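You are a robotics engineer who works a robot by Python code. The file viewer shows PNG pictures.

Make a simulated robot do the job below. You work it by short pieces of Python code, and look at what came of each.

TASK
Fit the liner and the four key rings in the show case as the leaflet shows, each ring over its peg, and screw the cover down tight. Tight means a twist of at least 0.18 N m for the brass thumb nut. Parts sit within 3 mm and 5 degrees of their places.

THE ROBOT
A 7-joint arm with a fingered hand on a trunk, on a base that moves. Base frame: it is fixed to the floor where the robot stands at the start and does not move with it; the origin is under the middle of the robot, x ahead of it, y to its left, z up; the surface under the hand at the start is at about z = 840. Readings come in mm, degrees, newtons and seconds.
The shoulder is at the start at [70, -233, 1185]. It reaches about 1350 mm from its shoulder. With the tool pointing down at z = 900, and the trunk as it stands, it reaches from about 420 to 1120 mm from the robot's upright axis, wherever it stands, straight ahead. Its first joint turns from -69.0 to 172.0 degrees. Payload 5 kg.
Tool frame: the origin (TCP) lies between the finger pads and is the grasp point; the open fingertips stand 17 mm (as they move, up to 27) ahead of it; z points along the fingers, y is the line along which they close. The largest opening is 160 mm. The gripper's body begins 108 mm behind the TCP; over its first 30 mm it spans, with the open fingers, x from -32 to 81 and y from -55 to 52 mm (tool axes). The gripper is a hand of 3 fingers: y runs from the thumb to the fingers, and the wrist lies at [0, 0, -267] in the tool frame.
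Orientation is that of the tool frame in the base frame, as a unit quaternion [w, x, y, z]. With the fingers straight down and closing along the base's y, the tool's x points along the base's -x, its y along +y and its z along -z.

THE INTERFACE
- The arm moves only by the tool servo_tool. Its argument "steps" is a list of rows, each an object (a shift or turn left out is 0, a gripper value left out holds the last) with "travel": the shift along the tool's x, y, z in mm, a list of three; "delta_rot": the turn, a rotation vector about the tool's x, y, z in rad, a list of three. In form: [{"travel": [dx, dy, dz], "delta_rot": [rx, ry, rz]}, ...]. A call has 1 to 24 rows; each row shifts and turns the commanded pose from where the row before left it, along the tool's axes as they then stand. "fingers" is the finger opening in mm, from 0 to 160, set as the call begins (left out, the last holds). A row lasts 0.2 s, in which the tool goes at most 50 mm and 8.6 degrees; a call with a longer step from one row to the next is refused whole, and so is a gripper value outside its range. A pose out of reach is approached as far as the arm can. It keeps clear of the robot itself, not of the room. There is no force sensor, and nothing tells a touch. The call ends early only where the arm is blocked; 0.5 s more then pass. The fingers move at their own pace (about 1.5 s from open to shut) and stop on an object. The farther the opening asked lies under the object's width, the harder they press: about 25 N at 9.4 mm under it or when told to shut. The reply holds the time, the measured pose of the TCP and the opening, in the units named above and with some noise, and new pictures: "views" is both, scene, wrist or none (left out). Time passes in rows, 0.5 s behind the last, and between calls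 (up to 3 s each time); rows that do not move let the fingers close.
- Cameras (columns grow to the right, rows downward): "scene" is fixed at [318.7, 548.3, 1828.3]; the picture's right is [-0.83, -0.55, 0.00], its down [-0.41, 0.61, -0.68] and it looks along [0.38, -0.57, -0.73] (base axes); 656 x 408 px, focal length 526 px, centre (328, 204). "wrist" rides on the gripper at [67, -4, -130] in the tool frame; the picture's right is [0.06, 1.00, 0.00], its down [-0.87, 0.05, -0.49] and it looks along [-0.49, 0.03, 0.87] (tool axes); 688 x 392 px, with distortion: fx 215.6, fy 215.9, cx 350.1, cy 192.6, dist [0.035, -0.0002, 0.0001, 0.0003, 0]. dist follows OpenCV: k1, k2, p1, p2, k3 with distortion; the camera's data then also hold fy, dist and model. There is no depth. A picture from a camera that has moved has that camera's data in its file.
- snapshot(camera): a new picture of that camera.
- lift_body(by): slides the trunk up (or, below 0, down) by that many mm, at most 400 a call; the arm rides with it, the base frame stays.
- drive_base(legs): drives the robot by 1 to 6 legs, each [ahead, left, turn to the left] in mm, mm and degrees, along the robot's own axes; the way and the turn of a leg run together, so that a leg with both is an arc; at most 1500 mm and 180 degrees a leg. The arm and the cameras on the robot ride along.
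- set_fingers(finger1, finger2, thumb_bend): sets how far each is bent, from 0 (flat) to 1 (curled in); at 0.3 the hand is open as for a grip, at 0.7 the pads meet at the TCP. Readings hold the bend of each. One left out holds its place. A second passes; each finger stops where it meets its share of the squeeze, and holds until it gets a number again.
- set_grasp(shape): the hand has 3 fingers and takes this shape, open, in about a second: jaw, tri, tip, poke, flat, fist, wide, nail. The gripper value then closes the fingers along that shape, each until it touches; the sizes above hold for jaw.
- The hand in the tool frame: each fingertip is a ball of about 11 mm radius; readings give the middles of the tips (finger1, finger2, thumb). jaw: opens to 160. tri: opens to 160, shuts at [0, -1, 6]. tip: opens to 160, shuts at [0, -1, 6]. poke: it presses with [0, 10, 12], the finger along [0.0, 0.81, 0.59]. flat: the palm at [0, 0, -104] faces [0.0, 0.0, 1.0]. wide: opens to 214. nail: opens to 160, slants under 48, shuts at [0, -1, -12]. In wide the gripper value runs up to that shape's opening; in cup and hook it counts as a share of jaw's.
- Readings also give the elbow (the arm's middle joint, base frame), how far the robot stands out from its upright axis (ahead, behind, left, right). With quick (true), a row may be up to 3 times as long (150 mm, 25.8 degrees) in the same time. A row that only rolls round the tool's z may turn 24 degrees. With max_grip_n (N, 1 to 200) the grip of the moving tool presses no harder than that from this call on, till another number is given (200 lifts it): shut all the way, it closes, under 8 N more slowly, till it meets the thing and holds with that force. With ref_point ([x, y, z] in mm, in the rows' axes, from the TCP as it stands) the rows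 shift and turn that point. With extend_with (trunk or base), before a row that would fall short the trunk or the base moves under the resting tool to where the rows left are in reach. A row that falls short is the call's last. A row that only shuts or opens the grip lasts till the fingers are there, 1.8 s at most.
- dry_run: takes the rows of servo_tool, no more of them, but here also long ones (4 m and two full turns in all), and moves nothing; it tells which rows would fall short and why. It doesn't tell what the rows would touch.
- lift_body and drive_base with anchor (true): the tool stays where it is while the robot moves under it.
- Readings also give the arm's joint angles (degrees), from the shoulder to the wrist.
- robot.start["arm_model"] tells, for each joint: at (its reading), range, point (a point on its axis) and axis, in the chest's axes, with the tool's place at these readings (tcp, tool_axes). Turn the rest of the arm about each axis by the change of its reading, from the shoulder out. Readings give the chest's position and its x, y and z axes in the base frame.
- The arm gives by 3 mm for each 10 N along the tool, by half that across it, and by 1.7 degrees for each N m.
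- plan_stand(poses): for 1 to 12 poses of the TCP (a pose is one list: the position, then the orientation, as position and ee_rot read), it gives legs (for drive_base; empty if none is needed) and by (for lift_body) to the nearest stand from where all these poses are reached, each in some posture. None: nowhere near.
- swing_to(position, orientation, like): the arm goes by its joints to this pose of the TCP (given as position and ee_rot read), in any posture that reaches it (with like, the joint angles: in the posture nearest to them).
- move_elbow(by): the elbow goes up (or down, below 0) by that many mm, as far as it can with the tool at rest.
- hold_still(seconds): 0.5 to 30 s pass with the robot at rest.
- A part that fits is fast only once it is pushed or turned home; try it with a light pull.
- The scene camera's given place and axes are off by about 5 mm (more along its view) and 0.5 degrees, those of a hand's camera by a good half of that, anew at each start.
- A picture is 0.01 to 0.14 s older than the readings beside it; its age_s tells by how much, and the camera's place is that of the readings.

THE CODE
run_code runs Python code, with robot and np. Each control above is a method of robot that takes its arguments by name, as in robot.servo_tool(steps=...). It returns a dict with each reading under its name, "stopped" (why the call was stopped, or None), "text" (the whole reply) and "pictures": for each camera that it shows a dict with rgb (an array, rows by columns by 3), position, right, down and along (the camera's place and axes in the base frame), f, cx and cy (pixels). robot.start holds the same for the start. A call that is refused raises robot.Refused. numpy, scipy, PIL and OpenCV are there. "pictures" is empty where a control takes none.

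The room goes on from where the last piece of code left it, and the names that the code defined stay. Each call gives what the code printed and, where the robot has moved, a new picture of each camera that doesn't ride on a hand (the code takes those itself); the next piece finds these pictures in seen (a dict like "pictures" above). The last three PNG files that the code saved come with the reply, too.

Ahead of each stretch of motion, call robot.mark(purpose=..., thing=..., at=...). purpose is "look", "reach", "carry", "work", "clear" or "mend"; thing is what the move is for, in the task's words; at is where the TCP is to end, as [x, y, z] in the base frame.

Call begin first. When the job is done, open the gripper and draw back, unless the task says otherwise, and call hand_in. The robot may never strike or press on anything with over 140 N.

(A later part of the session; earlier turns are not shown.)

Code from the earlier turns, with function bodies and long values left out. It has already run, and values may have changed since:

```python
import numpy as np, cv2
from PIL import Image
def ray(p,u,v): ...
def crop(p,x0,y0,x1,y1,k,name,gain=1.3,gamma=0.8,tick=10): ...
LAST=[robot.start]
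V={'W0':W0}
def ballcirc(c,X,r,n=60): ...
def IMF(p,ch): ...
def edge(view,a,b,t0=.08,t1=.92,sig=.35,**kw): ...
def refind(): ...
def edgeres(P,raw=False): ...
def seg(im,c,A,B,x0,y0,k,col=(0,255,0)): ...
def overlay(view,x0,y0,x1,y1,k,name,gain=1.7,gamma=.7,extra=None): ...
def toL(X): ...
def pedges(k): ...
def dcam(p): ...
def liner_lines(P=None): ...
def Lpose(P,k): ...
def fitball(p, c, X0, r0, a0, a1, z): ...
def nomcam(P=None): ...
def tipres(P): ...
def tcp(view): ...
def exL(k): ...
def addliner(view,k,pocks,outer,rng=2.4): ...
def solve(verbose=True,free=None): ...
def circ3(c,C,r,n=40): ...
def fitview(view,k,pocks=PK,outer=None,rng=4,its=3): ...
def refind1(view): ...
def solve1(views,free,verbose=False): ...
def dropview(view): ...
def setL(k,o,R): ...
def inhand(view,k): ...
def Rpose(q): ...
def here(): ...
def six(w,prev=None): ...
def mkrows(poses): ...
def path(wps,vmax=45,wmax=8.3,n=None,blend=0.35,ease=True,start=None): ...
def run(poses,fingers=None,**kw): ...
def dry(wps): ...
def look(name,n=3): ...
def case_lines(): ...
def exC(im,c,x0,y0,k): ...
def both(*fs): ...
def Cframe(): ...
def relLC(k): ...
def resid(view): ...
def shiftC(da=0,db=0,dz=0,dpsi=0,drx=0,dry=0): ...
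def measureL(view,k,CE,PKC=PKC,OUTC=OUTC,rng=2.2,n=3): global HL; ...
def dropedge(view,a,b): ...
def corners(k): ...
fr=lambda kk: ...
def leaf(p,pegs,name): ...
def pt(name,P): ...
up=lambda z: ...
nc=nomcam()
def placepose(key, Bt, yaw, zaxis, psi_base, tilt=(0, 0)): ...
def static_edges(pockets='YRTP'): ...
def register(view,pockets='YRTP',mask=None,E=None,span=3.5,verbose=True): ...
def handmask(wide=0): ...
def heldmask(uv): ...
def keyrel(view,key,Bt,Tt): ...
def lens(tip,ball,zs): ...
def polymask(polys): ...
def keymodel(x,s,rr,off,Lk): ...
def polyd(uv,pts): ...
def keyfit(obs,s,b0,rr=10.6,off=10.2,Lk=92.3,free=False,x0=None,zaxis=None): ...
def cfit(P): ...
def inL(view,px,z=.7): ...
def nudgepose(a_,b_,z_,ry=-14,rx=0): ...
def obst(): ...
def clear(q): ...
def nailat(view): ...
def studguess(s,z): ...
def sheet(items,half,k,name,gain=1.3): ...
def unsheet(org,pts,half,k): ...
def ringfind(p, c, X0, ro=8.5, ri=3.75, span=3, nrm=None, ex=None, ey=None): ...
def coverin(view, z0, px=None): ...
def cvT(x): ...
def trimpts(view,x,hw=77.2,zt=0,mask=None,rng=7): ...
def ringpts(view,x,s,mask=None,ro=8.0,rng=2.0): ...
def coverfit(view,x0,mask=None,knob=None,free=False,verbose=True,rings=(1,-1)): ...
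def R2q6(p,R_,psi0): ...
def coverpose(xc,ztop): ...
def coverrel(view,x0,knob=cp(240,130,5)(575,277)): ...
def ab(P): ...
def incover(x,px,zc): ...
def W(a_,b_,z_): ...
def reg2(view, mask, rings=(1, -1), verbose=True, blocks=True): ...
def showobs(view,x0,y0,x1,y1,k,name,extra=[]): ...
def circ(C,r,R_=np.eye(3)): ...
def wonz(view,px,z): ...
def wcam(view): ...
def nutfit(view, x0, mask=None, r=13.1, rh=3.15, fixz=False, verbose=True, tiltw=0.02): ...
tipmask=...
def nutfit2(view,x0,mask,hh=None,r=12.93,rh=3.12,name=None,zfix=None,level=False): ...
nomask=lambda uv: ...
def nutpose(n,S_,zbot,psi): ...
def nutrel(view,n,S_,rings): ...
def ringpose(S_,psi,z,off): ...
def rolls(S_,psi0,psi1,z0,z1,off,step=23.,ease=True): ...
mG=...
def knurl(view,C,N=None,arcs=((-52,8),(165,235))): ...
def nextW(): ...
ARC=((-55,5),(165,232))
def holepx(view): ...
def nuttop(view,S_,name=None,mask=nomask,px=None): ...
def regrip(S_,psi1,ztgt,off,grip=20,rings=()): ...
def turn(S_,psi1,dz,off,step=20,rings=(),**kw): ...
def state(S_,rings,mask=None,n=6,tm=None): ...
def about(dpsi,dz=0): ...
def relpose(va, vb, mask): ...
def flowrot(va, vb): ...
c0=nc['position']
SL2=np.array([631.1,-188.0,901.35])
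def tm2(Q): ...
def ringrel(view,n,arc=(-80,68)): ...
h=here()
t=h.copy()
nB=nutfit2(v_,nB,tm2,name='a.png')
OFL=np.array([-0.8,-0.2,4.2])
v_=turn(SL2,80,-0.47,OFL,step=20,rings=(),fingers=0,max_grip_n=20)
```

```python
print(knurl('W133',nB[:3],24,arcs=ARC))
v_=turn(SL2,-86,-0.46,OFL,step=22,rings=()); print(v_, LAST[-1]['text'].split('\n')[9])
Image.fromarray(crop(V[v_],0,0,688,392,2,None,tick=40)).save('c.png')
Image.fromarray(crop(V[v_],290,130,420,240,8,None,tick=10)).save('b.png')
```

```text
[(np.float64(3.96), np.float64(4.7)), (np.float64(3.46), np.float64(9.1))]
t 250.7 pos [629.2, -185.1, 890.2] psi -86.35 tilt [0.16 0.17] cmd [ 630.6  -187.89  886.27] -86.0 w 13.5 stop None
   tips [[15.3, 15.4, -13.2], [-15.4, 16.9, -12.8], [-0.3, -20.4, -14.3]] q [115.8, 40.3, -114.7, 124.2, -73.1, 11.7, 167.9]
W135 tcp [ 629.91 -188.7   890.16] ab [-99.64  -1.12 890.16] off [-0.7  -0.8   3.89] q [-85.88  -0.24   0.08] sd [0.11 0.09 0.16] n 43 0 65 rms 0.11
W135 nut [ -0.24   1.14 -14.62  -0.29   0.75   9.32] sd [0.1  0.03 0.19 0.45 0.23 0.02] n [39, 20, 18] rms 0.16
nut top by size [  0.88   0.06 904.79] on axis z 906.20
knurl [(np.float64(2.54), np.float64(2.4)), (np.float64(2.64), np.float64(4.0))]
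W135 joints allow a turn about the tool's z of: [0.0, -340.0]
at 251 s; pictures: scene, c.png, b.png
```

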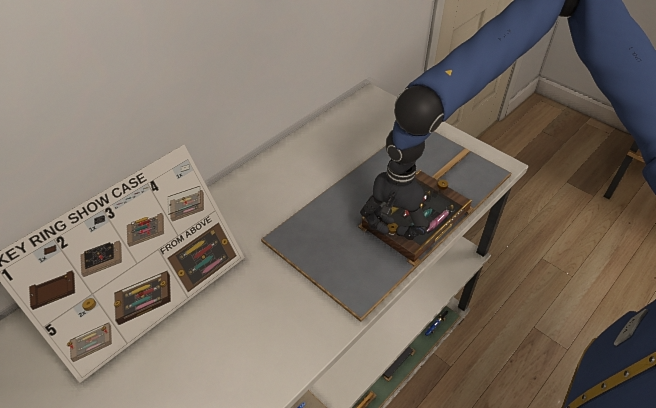

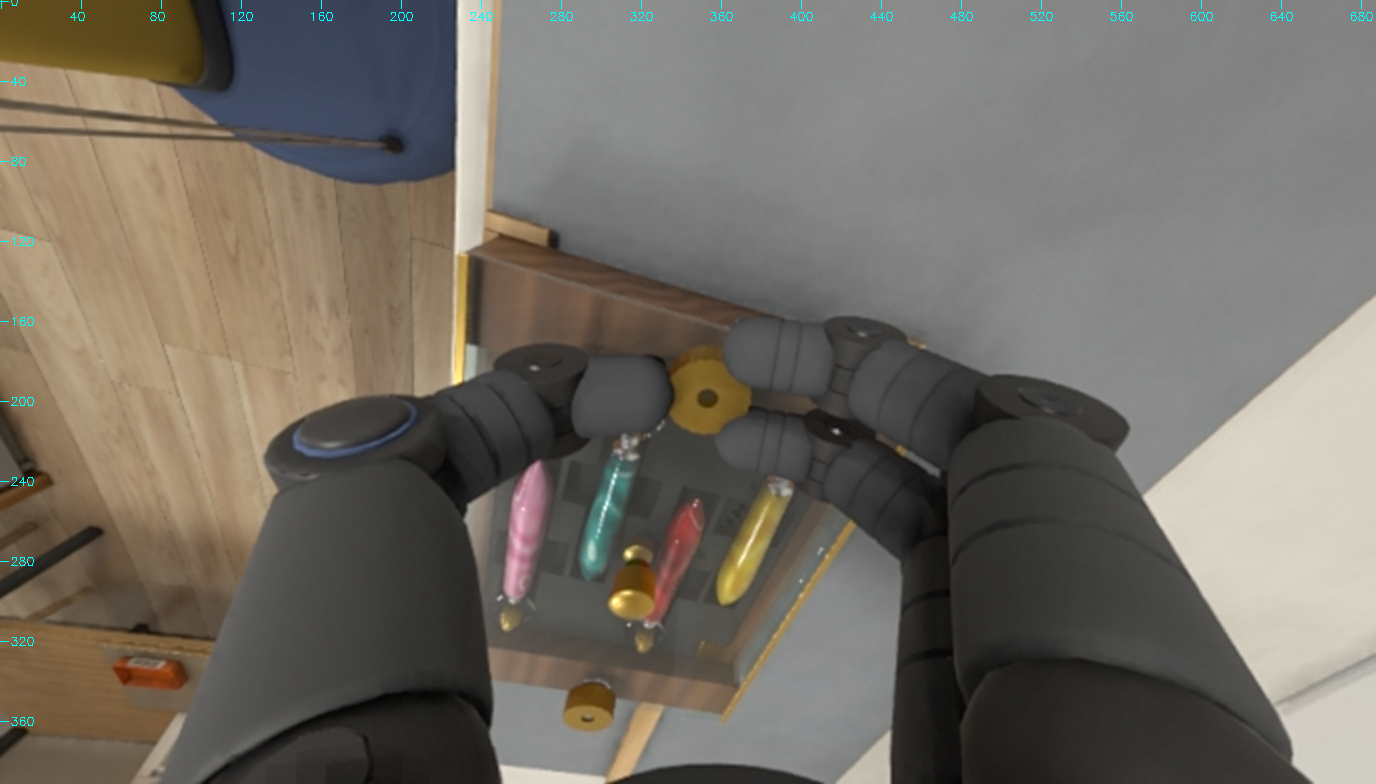

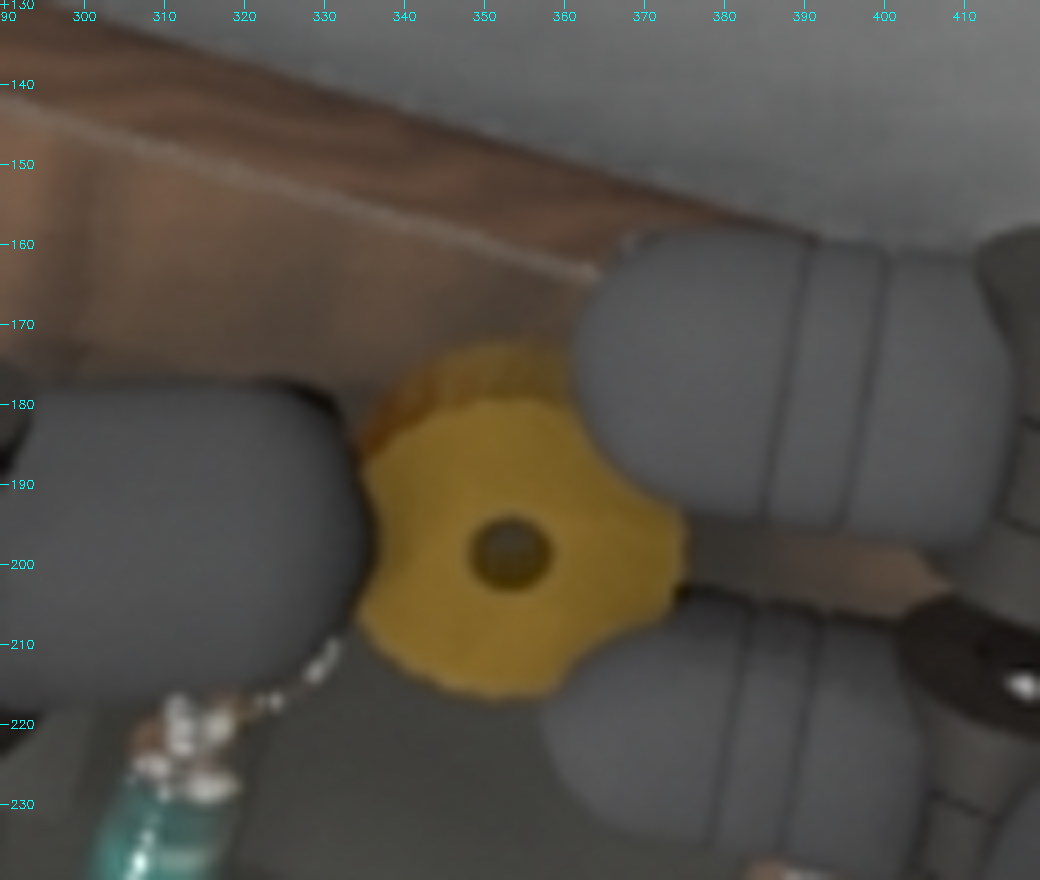

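```python
v_=regrip(SL2,250,890.6,OFL); print(v_)
v_=turn(SL2,-86,-0.93,OFL,step=22.5); print(v_)
Image.fromarray(crop(V[v_],290,130,420,240,8,None,tick=10)).save('b.png')
```

```text
t 255.6 pos [629.9, -185.0, 891.4] psi -109.79 tilt [0. 0.] cmd [ 630.68 -187.36  887.07] 250.0 w 28.5 stop None
   tips [[14.8, 24.8, -11.1], [-14.4, 25.6, -12.0], [-0.5, -26.2, -12.6]] q [126.1, 35.1, -129.2, 124.8, -60.6, 14.5, -166.8]
W136 tcp [ 630.76 -187.22  890.77] ab [-101.24   -0.54  890.77] off [0.08 0.14 3.7 ] q [250.47  -0.1   -0.16] sd [0.28 0.11 0.28] n 54 0 66 rms 0.13
dz -0.17
t 256.7 pos [629.7, -184.5, 891.1] psi -110.20 tilt [-0.09 -0.07] cmd [ 630.68 -187.36  887.07] 250.0 w 16.0 stop None
   tips [[16.0, 15.8, -12.0], [-14.8, 18.0, -11.7], [-0.4, -19.9, -13.8]] q [126.1, 35.1, -129.2, 124.7, -60.6, 14.6, -166.5]
W137 tcp [ 630.32 -188.31  890.36] ab [-100.08   -0.78  890.36] off [-0.36 -0.96  3.29] q [250.07   0.03  -0.07] sd [0.15 0.12 0.19] n 40 0 65 rms 0.08
W137 nut [ -0.69   0.97 -14.39  -0.28   1.18   9.32] sd [0.1  0.03 0.18 0.43 0.21 0.02] n [43, 20, 19] rms 0.17
nut top by size [  1.27   0.13 904.75] on axis z 906.81
knurl [(np.float64(-5.43), np.float64(4.1)), (np.float64(-6.58), np.float64(9.2))]
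W137
t 260.6 pos [627.9, -184.8, 889.2] psi -86.27 tilt [-0.08  0.08] cmd [ 630.6  -187.89  886.14] -86.0 w 13.3 stop None
   tips [[14.9, 14.3, -12.0], [-15.2, 15.6, -12.1], [-0.3, -19.2, -14.6]] q [116.4, 40.0, -115.8, 124.3, -72.2, 11.8, 167.8]
W138 tcp [ 629.71 -188.29  889.18] ab [-100.     -1.38  889.18] off [-0.89 -0.4   3.04] q [-85.75  -0.1    0.08] sd [0.12 0.09 0.16] n 43 0 64 rms 0.10
W138 nut [ -0.77   1.2  -14.52  -0.26   0.66   9.32] sd [0.14 0.04 0.26 0.61 0.3  0.02] n [40, 20, 18] rms 0.21
nut top by size [  1.     0.02 903.71] on axis z 905.26
knurl [(np.float64(-4.97), np.float64(2.6)), (np.float64(-6.81), np.float64(4.5))]
W138
at 261 s; pictures: scene, b.png
```

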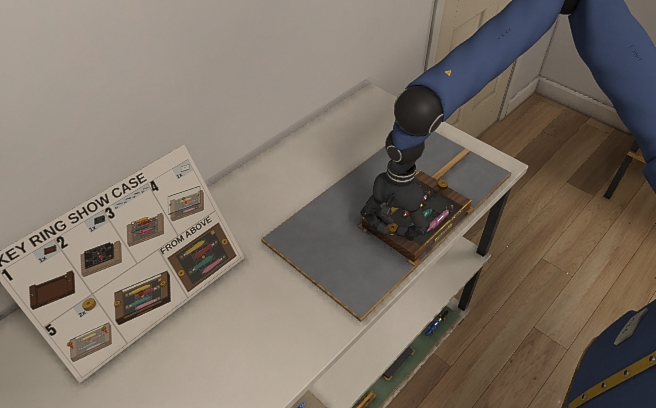

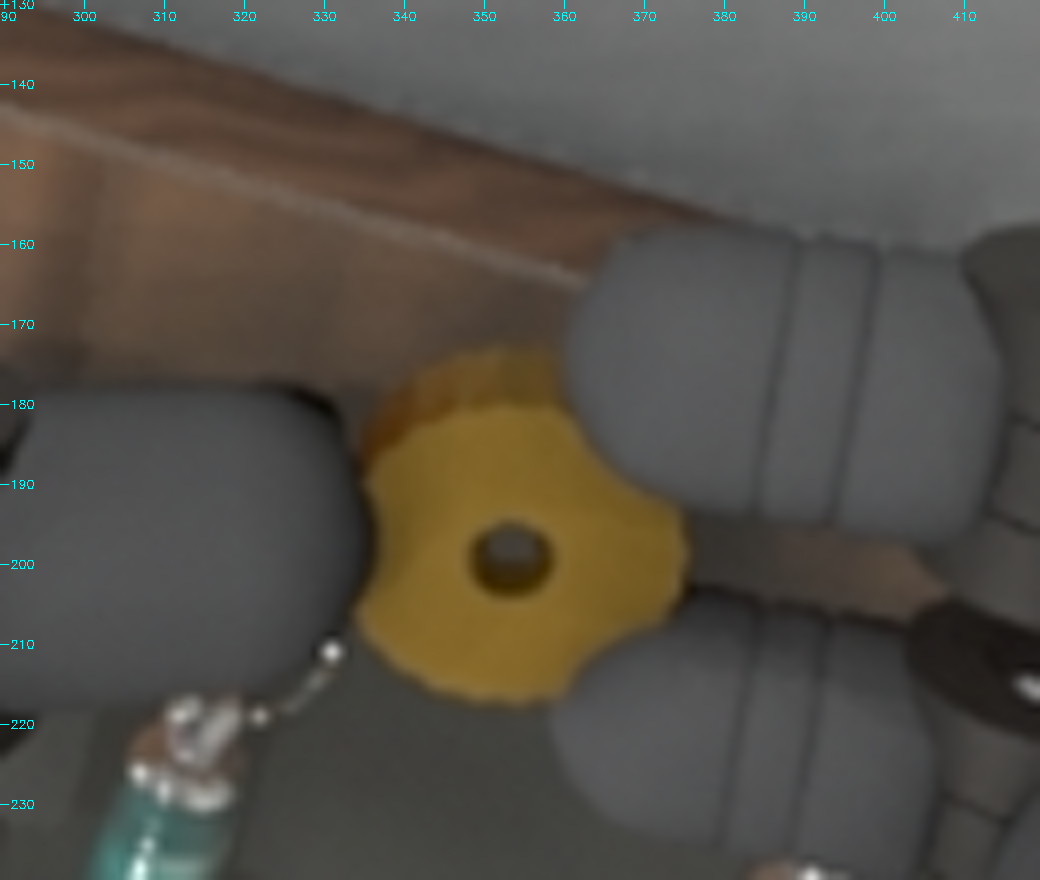

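```python
OFL=np.array([-0.8,0.3,4.2])
v_=regrip(SL2,250,890.6,OFL); print(v_)
v_=turn(SL2,-86,-0.93,OFL,step=22.5); print(v_)
Image.fromarray(crop(V[v_],290,130,420,240,8,None,tick=10)).save('b.png')
```

```text
t 265.6 pos [629.2, -185.6, 889.2] psi -109.95 tilt [-0.13  0.19] cmd [ 630.68 -187.86  886.94] 250.0 w 28.6 stop None
   tips [[14.4, 24.9, -11.8], [-15.5, 25.7, -11.3], [0.2, -26.1, -12.6]] q [127.2, 34.5, -131.1, 124.8, -58.8, 14.9, -166.7]
W139 tcp [ 630.67 -189.38  890.15] ab [-99.09  -0.25 890.15] off [-0.01 -1.52  3.21] q [250.33   0.12   0.2 ] sd [0.26 0.12 0.27] n 51 0 71 rms 0.24
dz 0.45
t 267.1 pos [629.1, -185.3, 888.9] psi -110.04 tilt [-0.23  0.12] cmd [ 630.68 -187.86  886.94] 250.0 w 13.6 stop None
   tips [[15.3, 14.7, -12.6], [-14.4, 15.3, -11.8], [-0.8, -20.7, -13.7]] q [127.2, 34.5, -131.1, 124.8, -58.8, 14.8, -166.4]
W140 tcp [ 630.31 -189.31  889.27] ab [-99.1   -0.62 889.27] off [-0.37 -1.46  2.33] q [250.04   0.11   0.06] sd [0.15 0.11 0.19] n 40 0 66 rms 0.08
W140 nut [  0.07   0.53 -14.24  -0.53   0.61   9.32] sd [0.15 0.04 0.28 0.67 0.34 0.02] n [42, 20, 19] rms 0.24
nut top by size [  1.47   0.   903.51] on axis z 905.95
knurl [(np.float64(1.11), np.float64(5.3)), (np.float64(-1.22), np.float64(6.6))]
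W140
t 271.0 pos [628.4, -185.1, 889.6] psi -86.51 tilt [-0.25  0.24] cmd [ 630.6  -188.39  886.01] -86.0 w 12.1 stop None
   tips [[15.3, 14.7, -12.6], [-14.4, 15.3, -11.8], [-0.4, -21.3, -13.3]] q [115.2, 40.5, -113.8, 124.2, -73.8, 11.7, 167.8]
W141 tcp [ 630.36 -188.88  889.61] ab [-99.53  -0.64 889.61] off [-0.24 -0.49  3.6 ] q [-86.06   0.04   0.1 ] sd [0.12 0.09 0.16] n 43 0 65 rms 0.10
W141 nut [ -0.32   0.68 -12.77  -0.07   0.45   9.32] sd [0.14 0.04 0.27 0.68 0.34 0.02] n [40, 20, 18] rms 0.22
nut top by size [  1.16   0.18 902.37] on axis z 904.32
knurl [(np.float64(1.75), np.float64(3.4)), (np.float64(-0.26), np.float64(4.5))]
W141
at 271 s; pictures: scene, b.png
```

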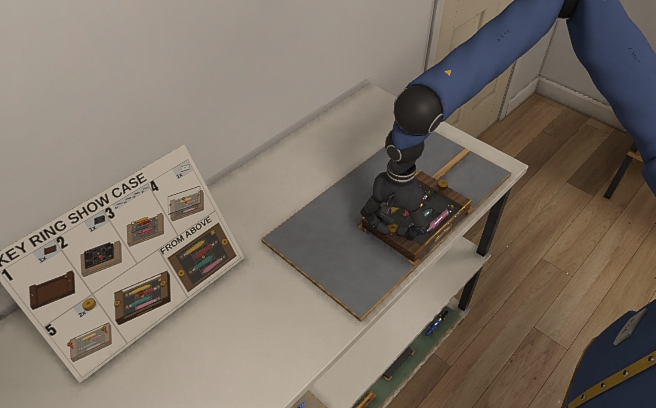

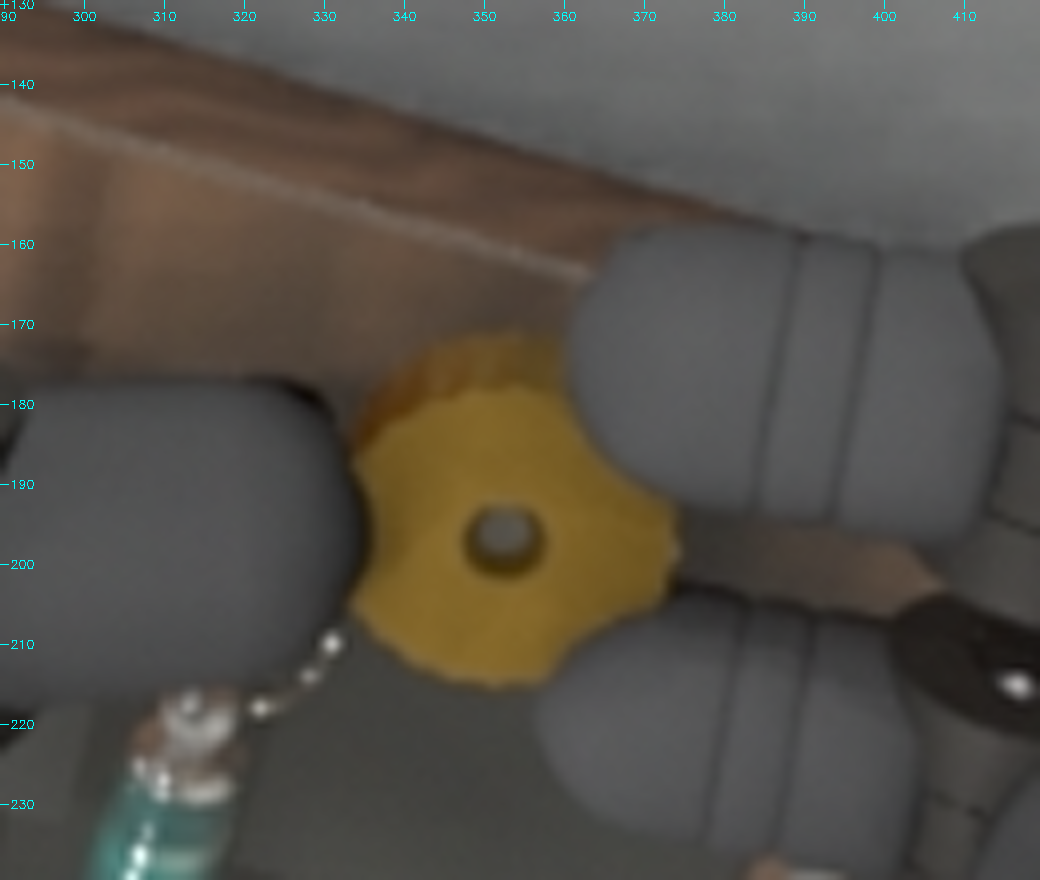

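```python
OFL=np.array([-0.8,0.1,4.2])
v_=regrip(SL2,250,890.2,OFL); print(v_)
v_=turn(SL2,40,-0.4,OFL,step=21); print(v_)
Image.fromarray(crop(V[v_],290,130,420,240,8,None,tick=10)).save('b.png')
Image.fromarray(crop(V[v_],0,0,688,392,2,None,tick=40)).save('c.png')
```

```text
t 276.0 pos [629.5, -185.5, 890.3] psi -109.95 tilt [-0.09 -0.07] cmd [ 630.68 -187.66  886.81] 250.0 w 30.9 stop None
   tips [[14.5, 26.0, -12.0], [-14.1, 24.8, -11.2], [0.1, -27.0, -13.4]] q [125.4, 35.6, -128.2, 124.6, -61.6, 14.4, -167.0]
W142 tcp [ 631.42 -189.02  891.61] ab [-99.58   0.43 891.61] off [ 0.74 -1.36  4.8 ] q [250.24   0.07   0.11] sd [0.22 0.09 0.22] n 55 0 72 rms 0.12
dz -1.41
t 276.9 pos [629.3, -185.5, 890.5] psi -110.20 tilt [-0.16  0.03] cmd [ 630.68 -187.66  885.4 ] 250.0 w 18.5 stop None
   tips [[15.0, 18.0, -12.4], [-14.9, 16.9, -12.4], [-0.4, -25.1, -13.0]] q [125.2, 35.7, -128.3, 124.6, -61.5, 14.2, -166.8]
W143 tcp [ 631.37 -189.82  889.22] ab [-98.78   0.51 889.22] off [ 0.69 -2.17  3.82] q [249.92   0.05  -0.03] sd [0.15 0.11 0.19] n 40 0 67 rms 0.07
W143 nut [  0.14  -0.63 -13.27  -0.46   0.69   9.32] sd [0.14 0.04 0.28 0.69 0.35 0.03] n [46, 20, 21] rms 0.26
nut top by size [  1.5    0.   902.49] on axis z 904.99
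knurl [(np.float64(7.02), np.float64(5.1)), (np.float64(6.15), np.float64(6.9))]
W143
t 279.7 pos [630.2, -186.2, 888.9] psi 39.88 tilt [-0.08  0.22] cmd [ 632.74 -189.1   885.  ] 40.0 w 12.0 stop None
   tips [[15.5, 14.9, -11.1], [-15.4, 14.2, -11.9], [0.0, -21.1, -14.1]] q [117.2, 39.9, -116.8, 124.1, -71.4, 12.1, 41.5]
W144 tcp [ 631.96 -188.1   889.33] ab [-100.57    0.8   889.33] off [-0.77  0.99  4.33] q [40.13 -0.16  0.01] sd [0.07 0.1  0.13] n 44 0 21 rms 0.06
W144 nut [ -0.53   0.52 -11.94   0.44  -0.03   9.32] sd [0.29 0.07 0.56 1.16 0.57 0.03] n [27, 20, 19] rms 0.34
nut top by size [ -0.77   0.84 901.27] on axis z 903.14
knurl [(np.float64(-6.64), np.float64(6.6)), (np.float64(6.77), np.float64(2.3))]
W144
at 280 s; pictures: scene, b.png, c.png
```

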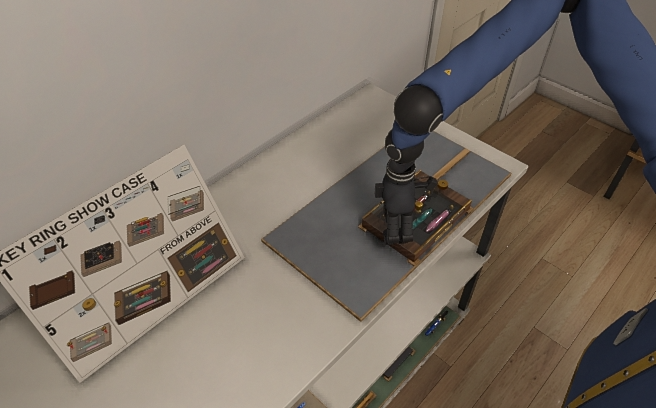

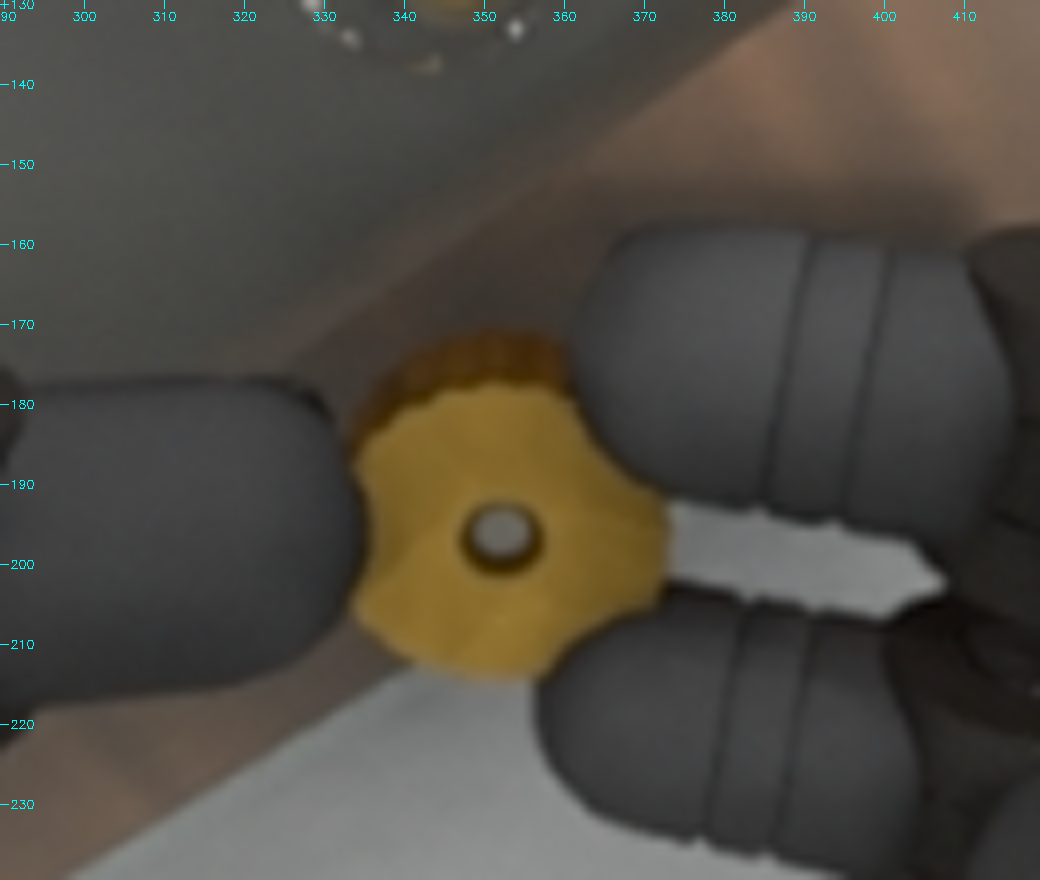

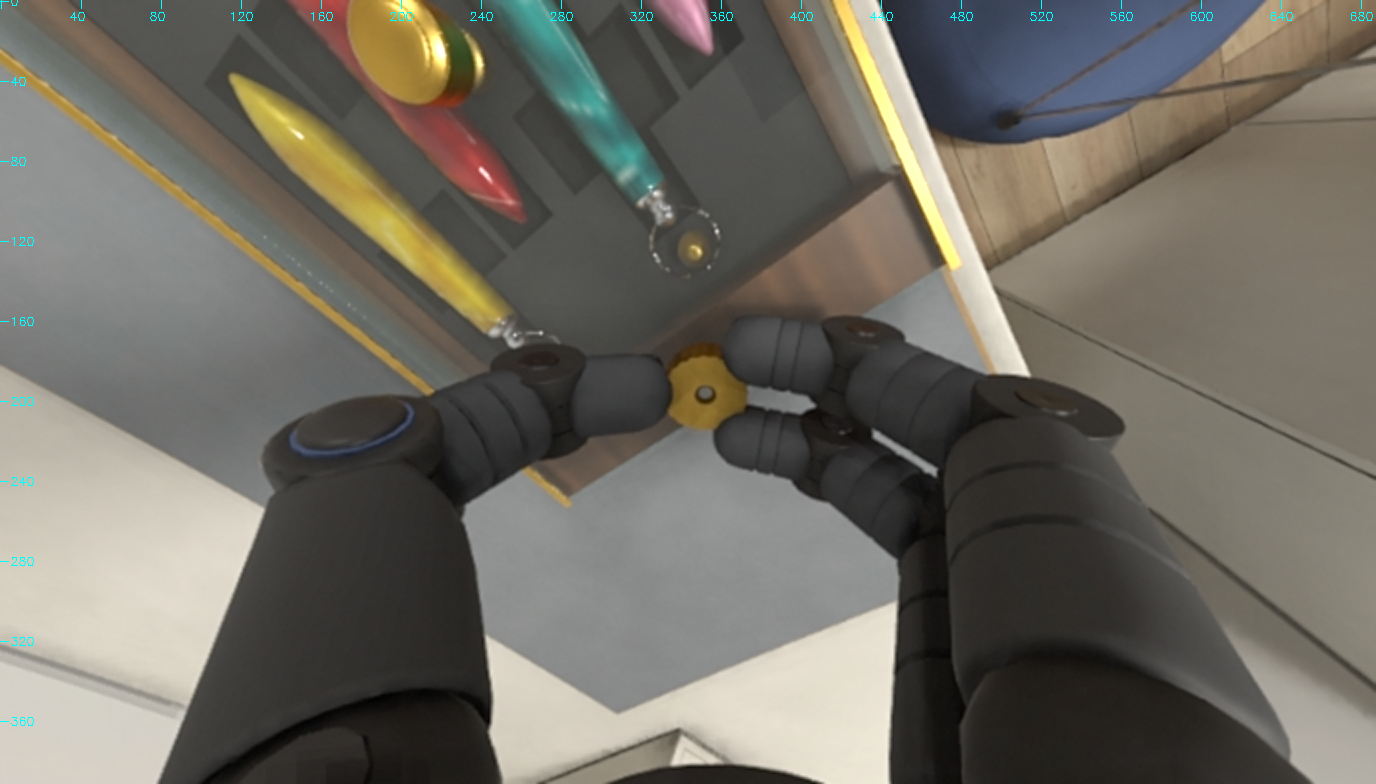

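```python
v_=turn(SL2,-86,0.0,OFL,step=18); print(v_)
Image.fromarray(crop(V[v_],290,130,420,240,8,None,tick=10)).save('b.png')
ims=[crop(V[k],332,178,374,214,10,None,tick=10) for k in ('W101','W103','W107','W111','W114','W115','W135','W138','W141',v_,'W144','W123')]
Image.fromarray(np.vstack([np.hstack(ims[:4]),np.hstack(ims[6:10]),np.hstack(ims[4:6]+ims[10:])])).save('a.png')
```

```text
t 281.7 pos [628.7, -185.9, 887.9] psi -86.35 tilt [-0.08  0.08] cmd [ 630.6  -188.19  885.  ] -86.0 w 11.9 stop None
   tips [[15.5, 14.9, -11.1], [-15.4, 14.2, -11.9], [0.0, -21.1, -14.1]] q [115.8, 40.2, -114.9, 124.1, -72.9, 11.7, 167.7]
W145 tcp [ 630.52 -189.01  888.7 ] ab [-99.43  -0.46 888.7 ] off [-0.08 -0.82  3.7 ] q [-85.92  -0.04   0.09] sd [0.11 0.09 0.15] n 44 0 63 rms 0.09
W145 nut [ -0.32   0.53 -12.4    0.32   0.07   9.32] sd [0.16 0.05 0.32 0.83 0.41 0.03] n [41, 20, 19] rms 0.26
nut top by size [  1.3    0.19 901.1 ] on axis z 903.29
knurl [(np.float64(-6.87), np.float64(2.8)), (np.float64(-7.12), np.float64(3.3))]
W145
at 282 s; pictures: scene, b.png, a.png
```

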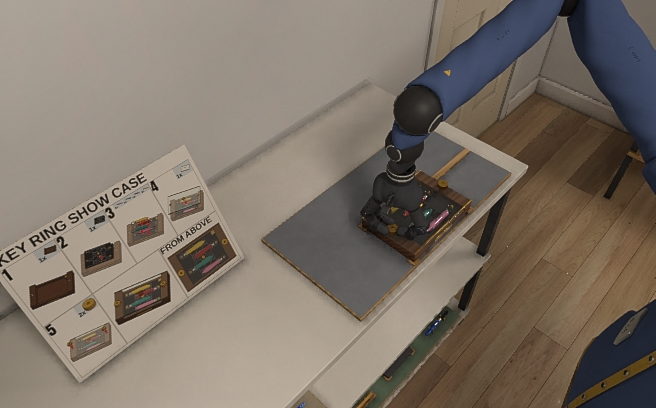

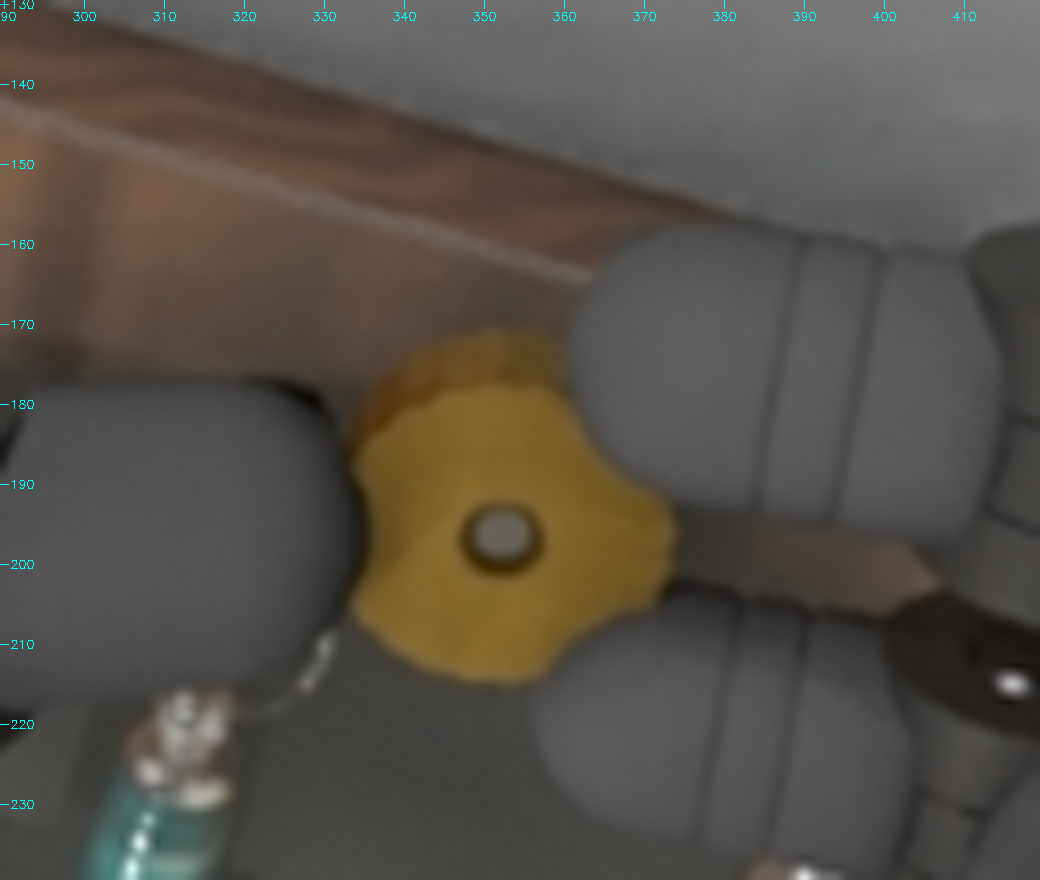

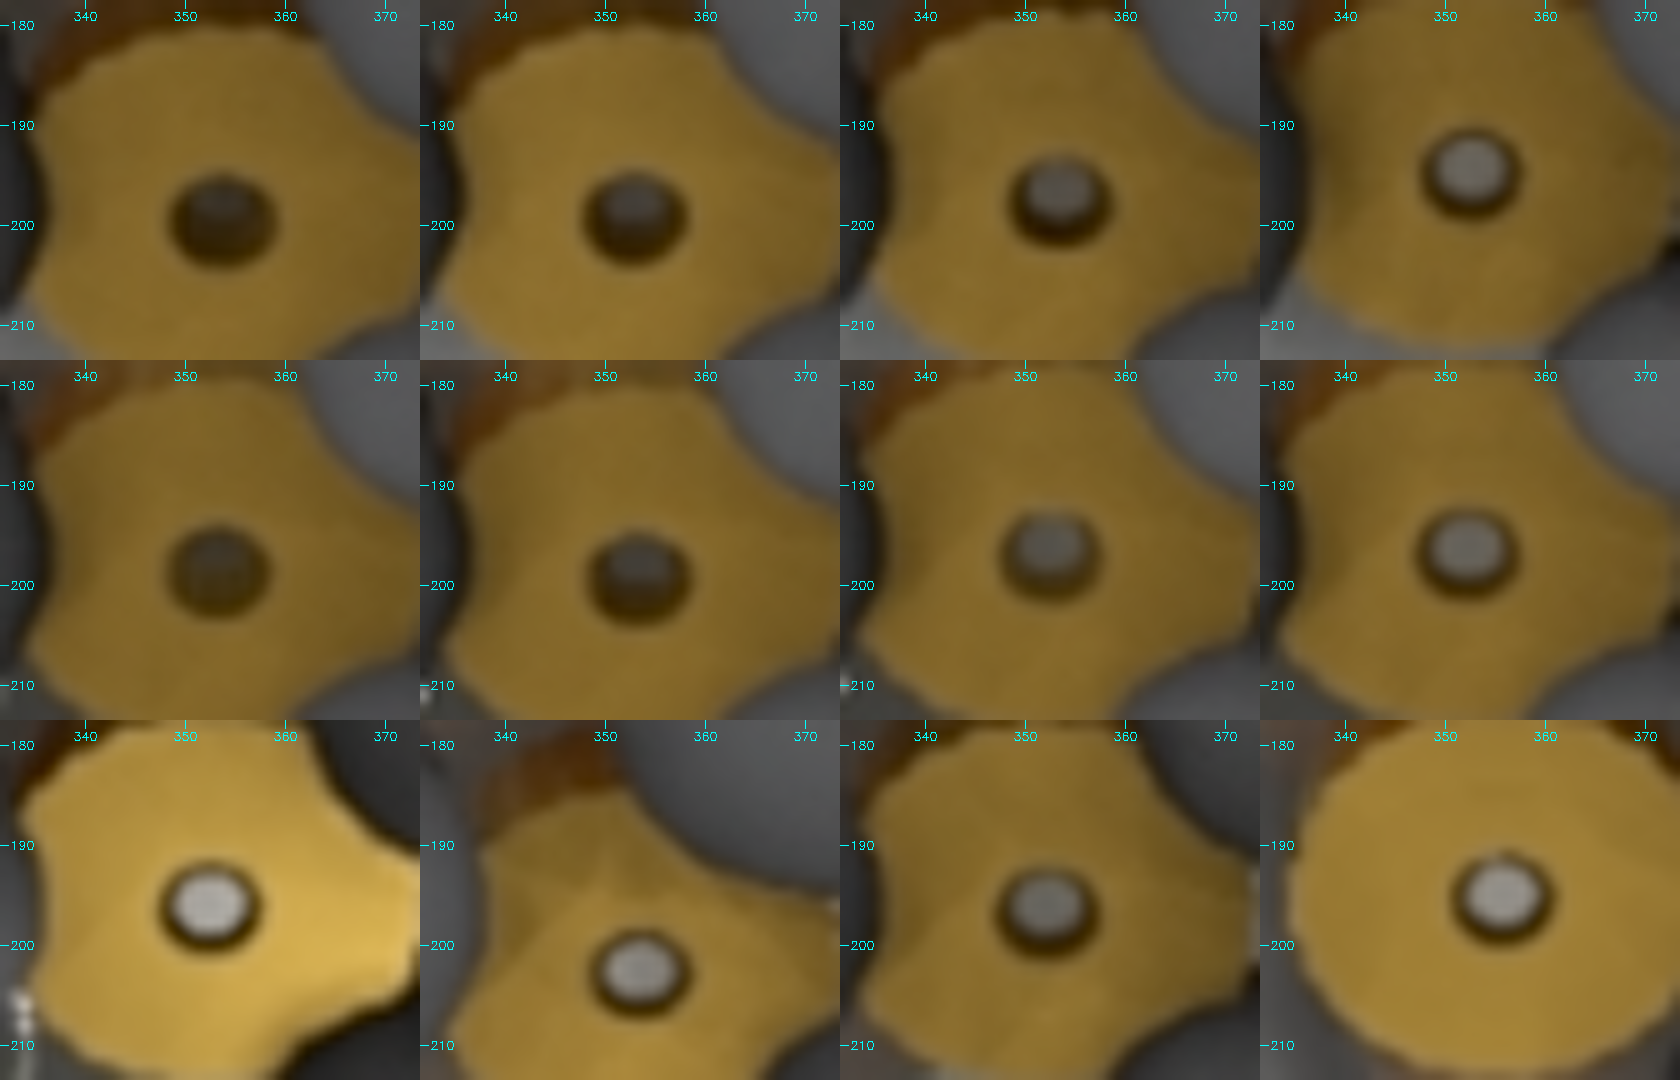

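```python
OFL=np.array([-0.8,-0.1,4.2])
v_=regrip(SL2,250,889.8,OFL); print(v_)
va=state(SL2,())
h=here(); z=h[2]+OFL[2]
r=run(rolls(SL2,250,115,z,z,OFL,step=20))
vb=state(SL2,())
Image.fromarray(crop(V[vb],290,130,420,240,8,None,tick=10)).save('b.png')
```

```text
t 286.7 pos [630.1, -183.6, 890.5] psi -109.95 tilt [-0.16  0.03] cmd [ 630.68 -187.46  885.8 ] 250.0 w 28.8 stop None
   tips [[15.1, 24.7, -11.2], [-14.7, 24.5, -11.0], [-0.3, -27.8, -13.4]] q [126.4, 34.9, -129.7, 124.7, -60.1, 14.7, -166.8]
W146 tcp [ 631.57 -187.08  890.19] ab [-101.52    0.24  890.19] off [0.89 0.38 4.39] q [250.37   0.01  -0.15] sd [0.28 0.11 0.28] n 54 0 64 rms 0.09
dz -0.39
t 287.8 pos [630.3, -183.7, 890.7] psi -110.11 tilt [-0.09 -0.07] cmd [ 630.68 -187.46  885.8 ] 250.0 w 14.8 stop None
   tips [[14.9, 14.7, -11.1], [-14.8, 17.0, -10.8], [0.8, -24.0, -13.0]] q [126.4, 34.9, -129.7, 124.6, -60.2, 14.7, -166.6]
W147 tcp [ 632.4  -186.69  891.24] ab [-102.05    0.99  891.24] off [1.73 0.77 5.44] q [250.02   0.1   -0.04] sd [0.43 0.34 0.52] n 39 0 57 rms 0.07
W147 nut [ -0.94  -0.19 -11.29  -0.98   0.59   9.32] sd [0.16 0.05 0.31 0.78 0.39 0.03] n [46, 20, 20] rms 0.28
nut top by size [ -0.63   0.72 902.53] on axis z 901.34
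knurl [(np.float64(-0.04), np.float64(5.4)), (np.float64(-1.57), np.float64(4.4))]
W147
W148 tcp [ 632.39 -186.7   891.2 ] ab [-102.03    0.98  891.2 ] off [1.71 0.75 5.4 ] q [250.02   0.1   -0.05] sd [0.43 0.34 0.52] n 39 0 57 rms 0.08
W148 nut [ -0.93  -0.2  -11.3   -0.91   0.54   9.32] sd [0.16 0.05 0.32 0.78 0.39 0.03] n [46, 20, 20] rms 0.27
nut top by size [ -0.63   0.71 902.5 ] on axis z 901.31
  knurl [(np.float64(-0.03), np.float64(5.5)), (np.float64(-1.7), np.float64(4.4))] phase in hand -0.77 | nut angle (cw, mod 15) 4.21 | lag 0.02
t 289.8 pos [631.6, -185.5, 891.1] psi 114.65 tilt [0.09 0.35] cmd [ 633.08 -187.35  885.8 ] 115.0 w 11.1 stop None
   tips [[14.9, 13.9, -10.7], [-14.7, 15.5, -11.2], [-0.1, -19.8, -13.7]] q [119.9, 38.7, -120.3, 124.3, -68.4, 12.7, -32.8]
W149 tcp [ 631.48 -187.87  890.39] ab [-100.72    0.29  890.39] off [-1.6  -0.52  4.59] q [114.97   0.35  -0.06] sd [0.11 0.11 0.18] n 36 0 21 rms 0.07
W149 nut [ -0.53   0.68 -10.85  -0.95  -0.78   9.31] sd [0.15 0.04 0.3  0.74 0.37 0.02] n [42, 20, 18] rms 0.25
nut top by size [ -0.19  -0.55 901.24] on axis z 902.08
  knurl [(np.float64(0.11), np.float64(19.2)), (np.float64(-0.4), np.float64(14.6))] phase in hand -0.11 | nut angle (cw, mod 15) 4.92 | lag -0.03
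at 290 s; pictures: scene, b.png
```

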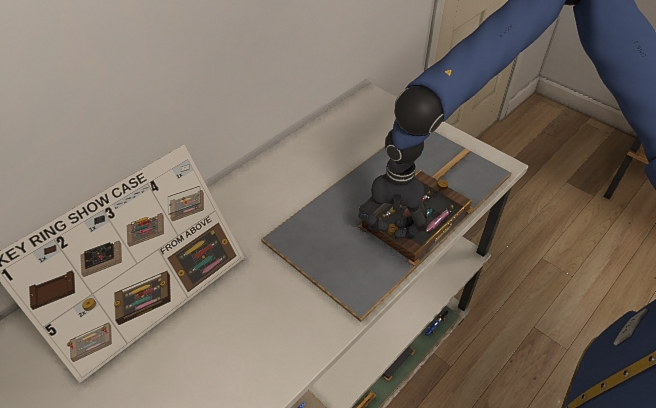

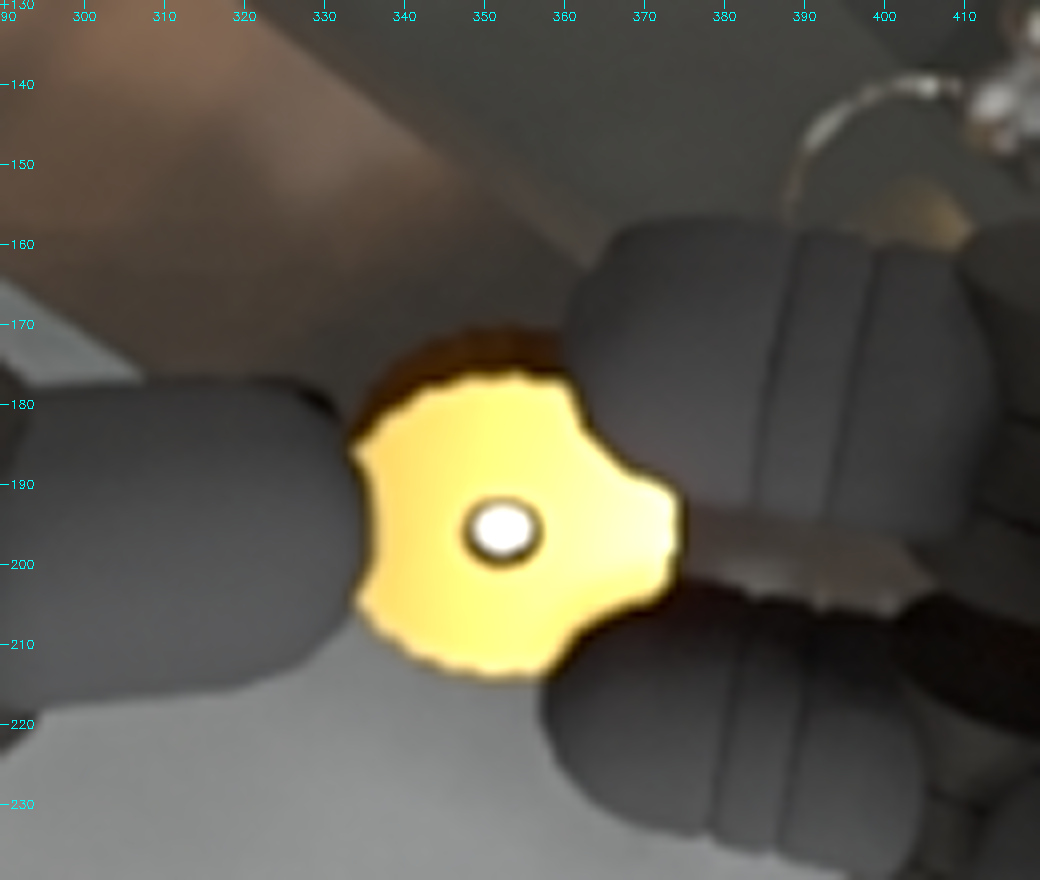

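```python
def st2(mask=mG,tm=tipmask,n=6):
    v_=nextW(); look(v_,n); p_,R_=reg2(v_,mask,rings=(),verbose=False); px=holepx(v_); d=ray(nc,*px)
    n_=nutfit2(v_,np.r_[c0+d*(-.4-c0[0])/d[0],0,0],tm); k=knurl(v_,n_[:3],24,arcs=ARC); psi=R2q6(p_,R_,here()[3])[3]
    ph=np.degrees(np.angle(sum(a_*np.exp(1j*np.radians(24*f_)) for f_,a_ in k)))/24
    V[v_]['ph']=ph; V[v_]['lag']=psi-here()[3]; V[v_]['n']=n_
    print(v_,'tcp',p_.round(2),'phase %.2f lag %.2f nut angle %.2f'%(ph,psi-here()[3],(ph-psi)%15),[(float(a),float(b)) for a,b in k]); return v_
ph0=-0.1; z=here()[2]+OFL[2]
for i in range(6):
    psi=here()[3]; z=max(z-.4,889.2)
    r=run([ringpose(SL2,psi-11,z,OFL),ringpose(SL2,psi-21,z,OFL)])
    v_=st2(); dph=(V[v_]['ph']-ph0+7.5)%15-7.5
    if abs(dph)>1.6 or V[v_]['lag']>.45 or abs(V[v_]['n'][0]+.4)>1.2: break
Image.fromarray(crop(V[v_],290,130,420,240,8,None,tick=10)).save('b.png')
```

```text
t 290.7 pos [631.3, -185.7, 890.9] psi 94.13 tilt [0.32 0.01] cmd [ 633.2  -187.81  885.4 ] 94.0 w 11.1 stop None
   tips [[14.9, 13.9, -10.7], [-14.7, 15.5, -11.2], [-0.1, -19.8, -13.7]] q [119.2, 38.8, -119.4, 124.3, -69.3, 12.2, -12.1]
W150 nut [ -0.57   0.46 -10.64  -1.03  -0.38   9.31] sd [0.15 0.05 0.3  0.77 0.37 0.02] n [41, 20, 18] rms 0.25
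W150 tcp [ 631.46 -188.01  890.29] phase -1.38 lag 0.30 nut angle 9.33 [(-0.97, 9.0), (-2.07, 5.3)]
t 291.6 pos [629.8, -186.2, 889.8] psi 73.01 tilt [-0.02 -0.16] cmd [ 633.14 -188.28  885.  ] 73.0 w 11.2 stop None
   tips [[15.5, 13.3, -10.5], [-14.7, 15.5, -11.2], [-0.4, -21.5, -14.6]] q [118.2, 39.1, -118.4, 124.1, -70.2, 12.2, 8.7]
W151 nut [ -0.84   0.24 -10.97   0.67  -0.37   9.32] sd [0.23 0.06 0.47 1.25 0.57 0.03] n [21, 20, 18] rms 0.27
W151 tcp [ 631.37 -187.87  889.81] phase 7.48 lag 0.19 nut angle 9.28 [(7.31, 5.1), (-2.61, 0.4)]
at 292 s; pictures: scene, b.png
```

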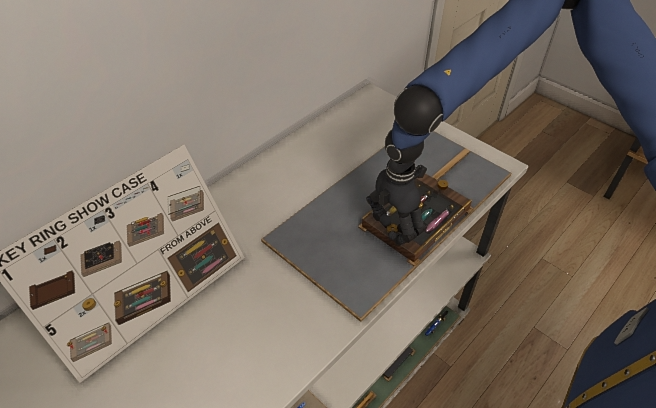

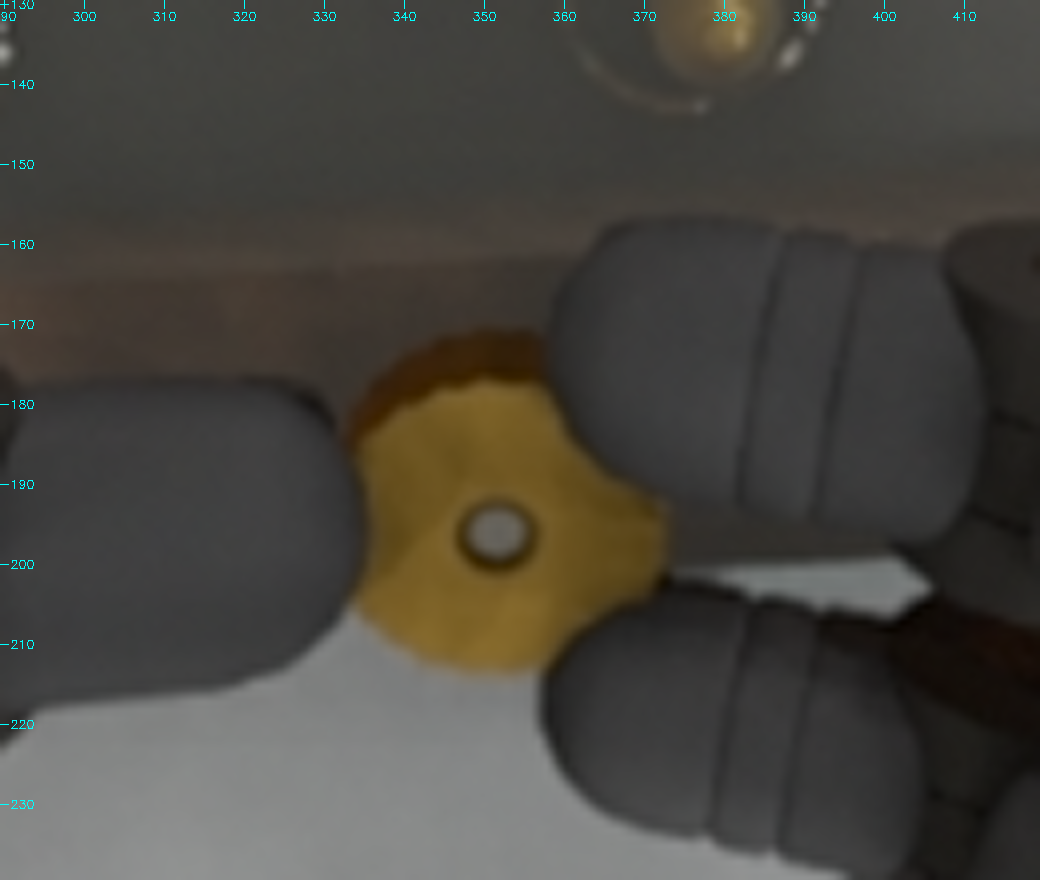

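```python
r=run([here()]*3,fingers=0,max_grip_n=40)
r=run([about(-d) for d in (3,6,8,9,9.6,10.1,10.5)])
va=st2(n=10)
Image.fromarray(crop(V[va],290,130,420,240,8,None,tick=10)).save('b.png')
Image.fromarray(crop(V[va],0,0,688,392,2,None,tick=40)).save('c.png')
```

```text
t 292.3 pos [629.8, -186.1, 889.7] psi 73.01 tilt [ 0.07 -0.09] cmd [ 633.14 -188.28  885.  ] 73.0 w 11.3 stop None
   tips [[15.5, 13.3, -10.5], [-14.7, 15.5, -11.2], [-0.4, -21.5, -14.6]] q [118.2, 39.2, -118.4, 124.2, -70.2, 12.1, 8.7]
t 294.1 pos [629.5, -187.5, 890.0] psi 62.67 tilt [ 0.41 -0.02] cmd [ 633.05 -188.5   885.  ] 62.5 w 10.6 stop None
   tips [[15.0, 12.2, -11.8], [-14.7, 14.8, -12.1], [-0.4, -21.5, -14.6]] q [117.6, 39.6, -117.5, 124.3, -70.8, 11.7, 18.9]
W152 nut [ -1.91   0.12 -11.38  -0.76   0.33   9.32] sd [0.27 0.07 0.56 1.56 0.74 0.03] n [19, 20, 15] rms 0.28
W152 tcp [ 630.77 -189.06  889.56] phase -1.62 lag 0.45 nut angle 10.43 [(-1.88, 6.1), (4.34, 1.1)]
at 294 s; pictures: scene, b.png, c.png
```

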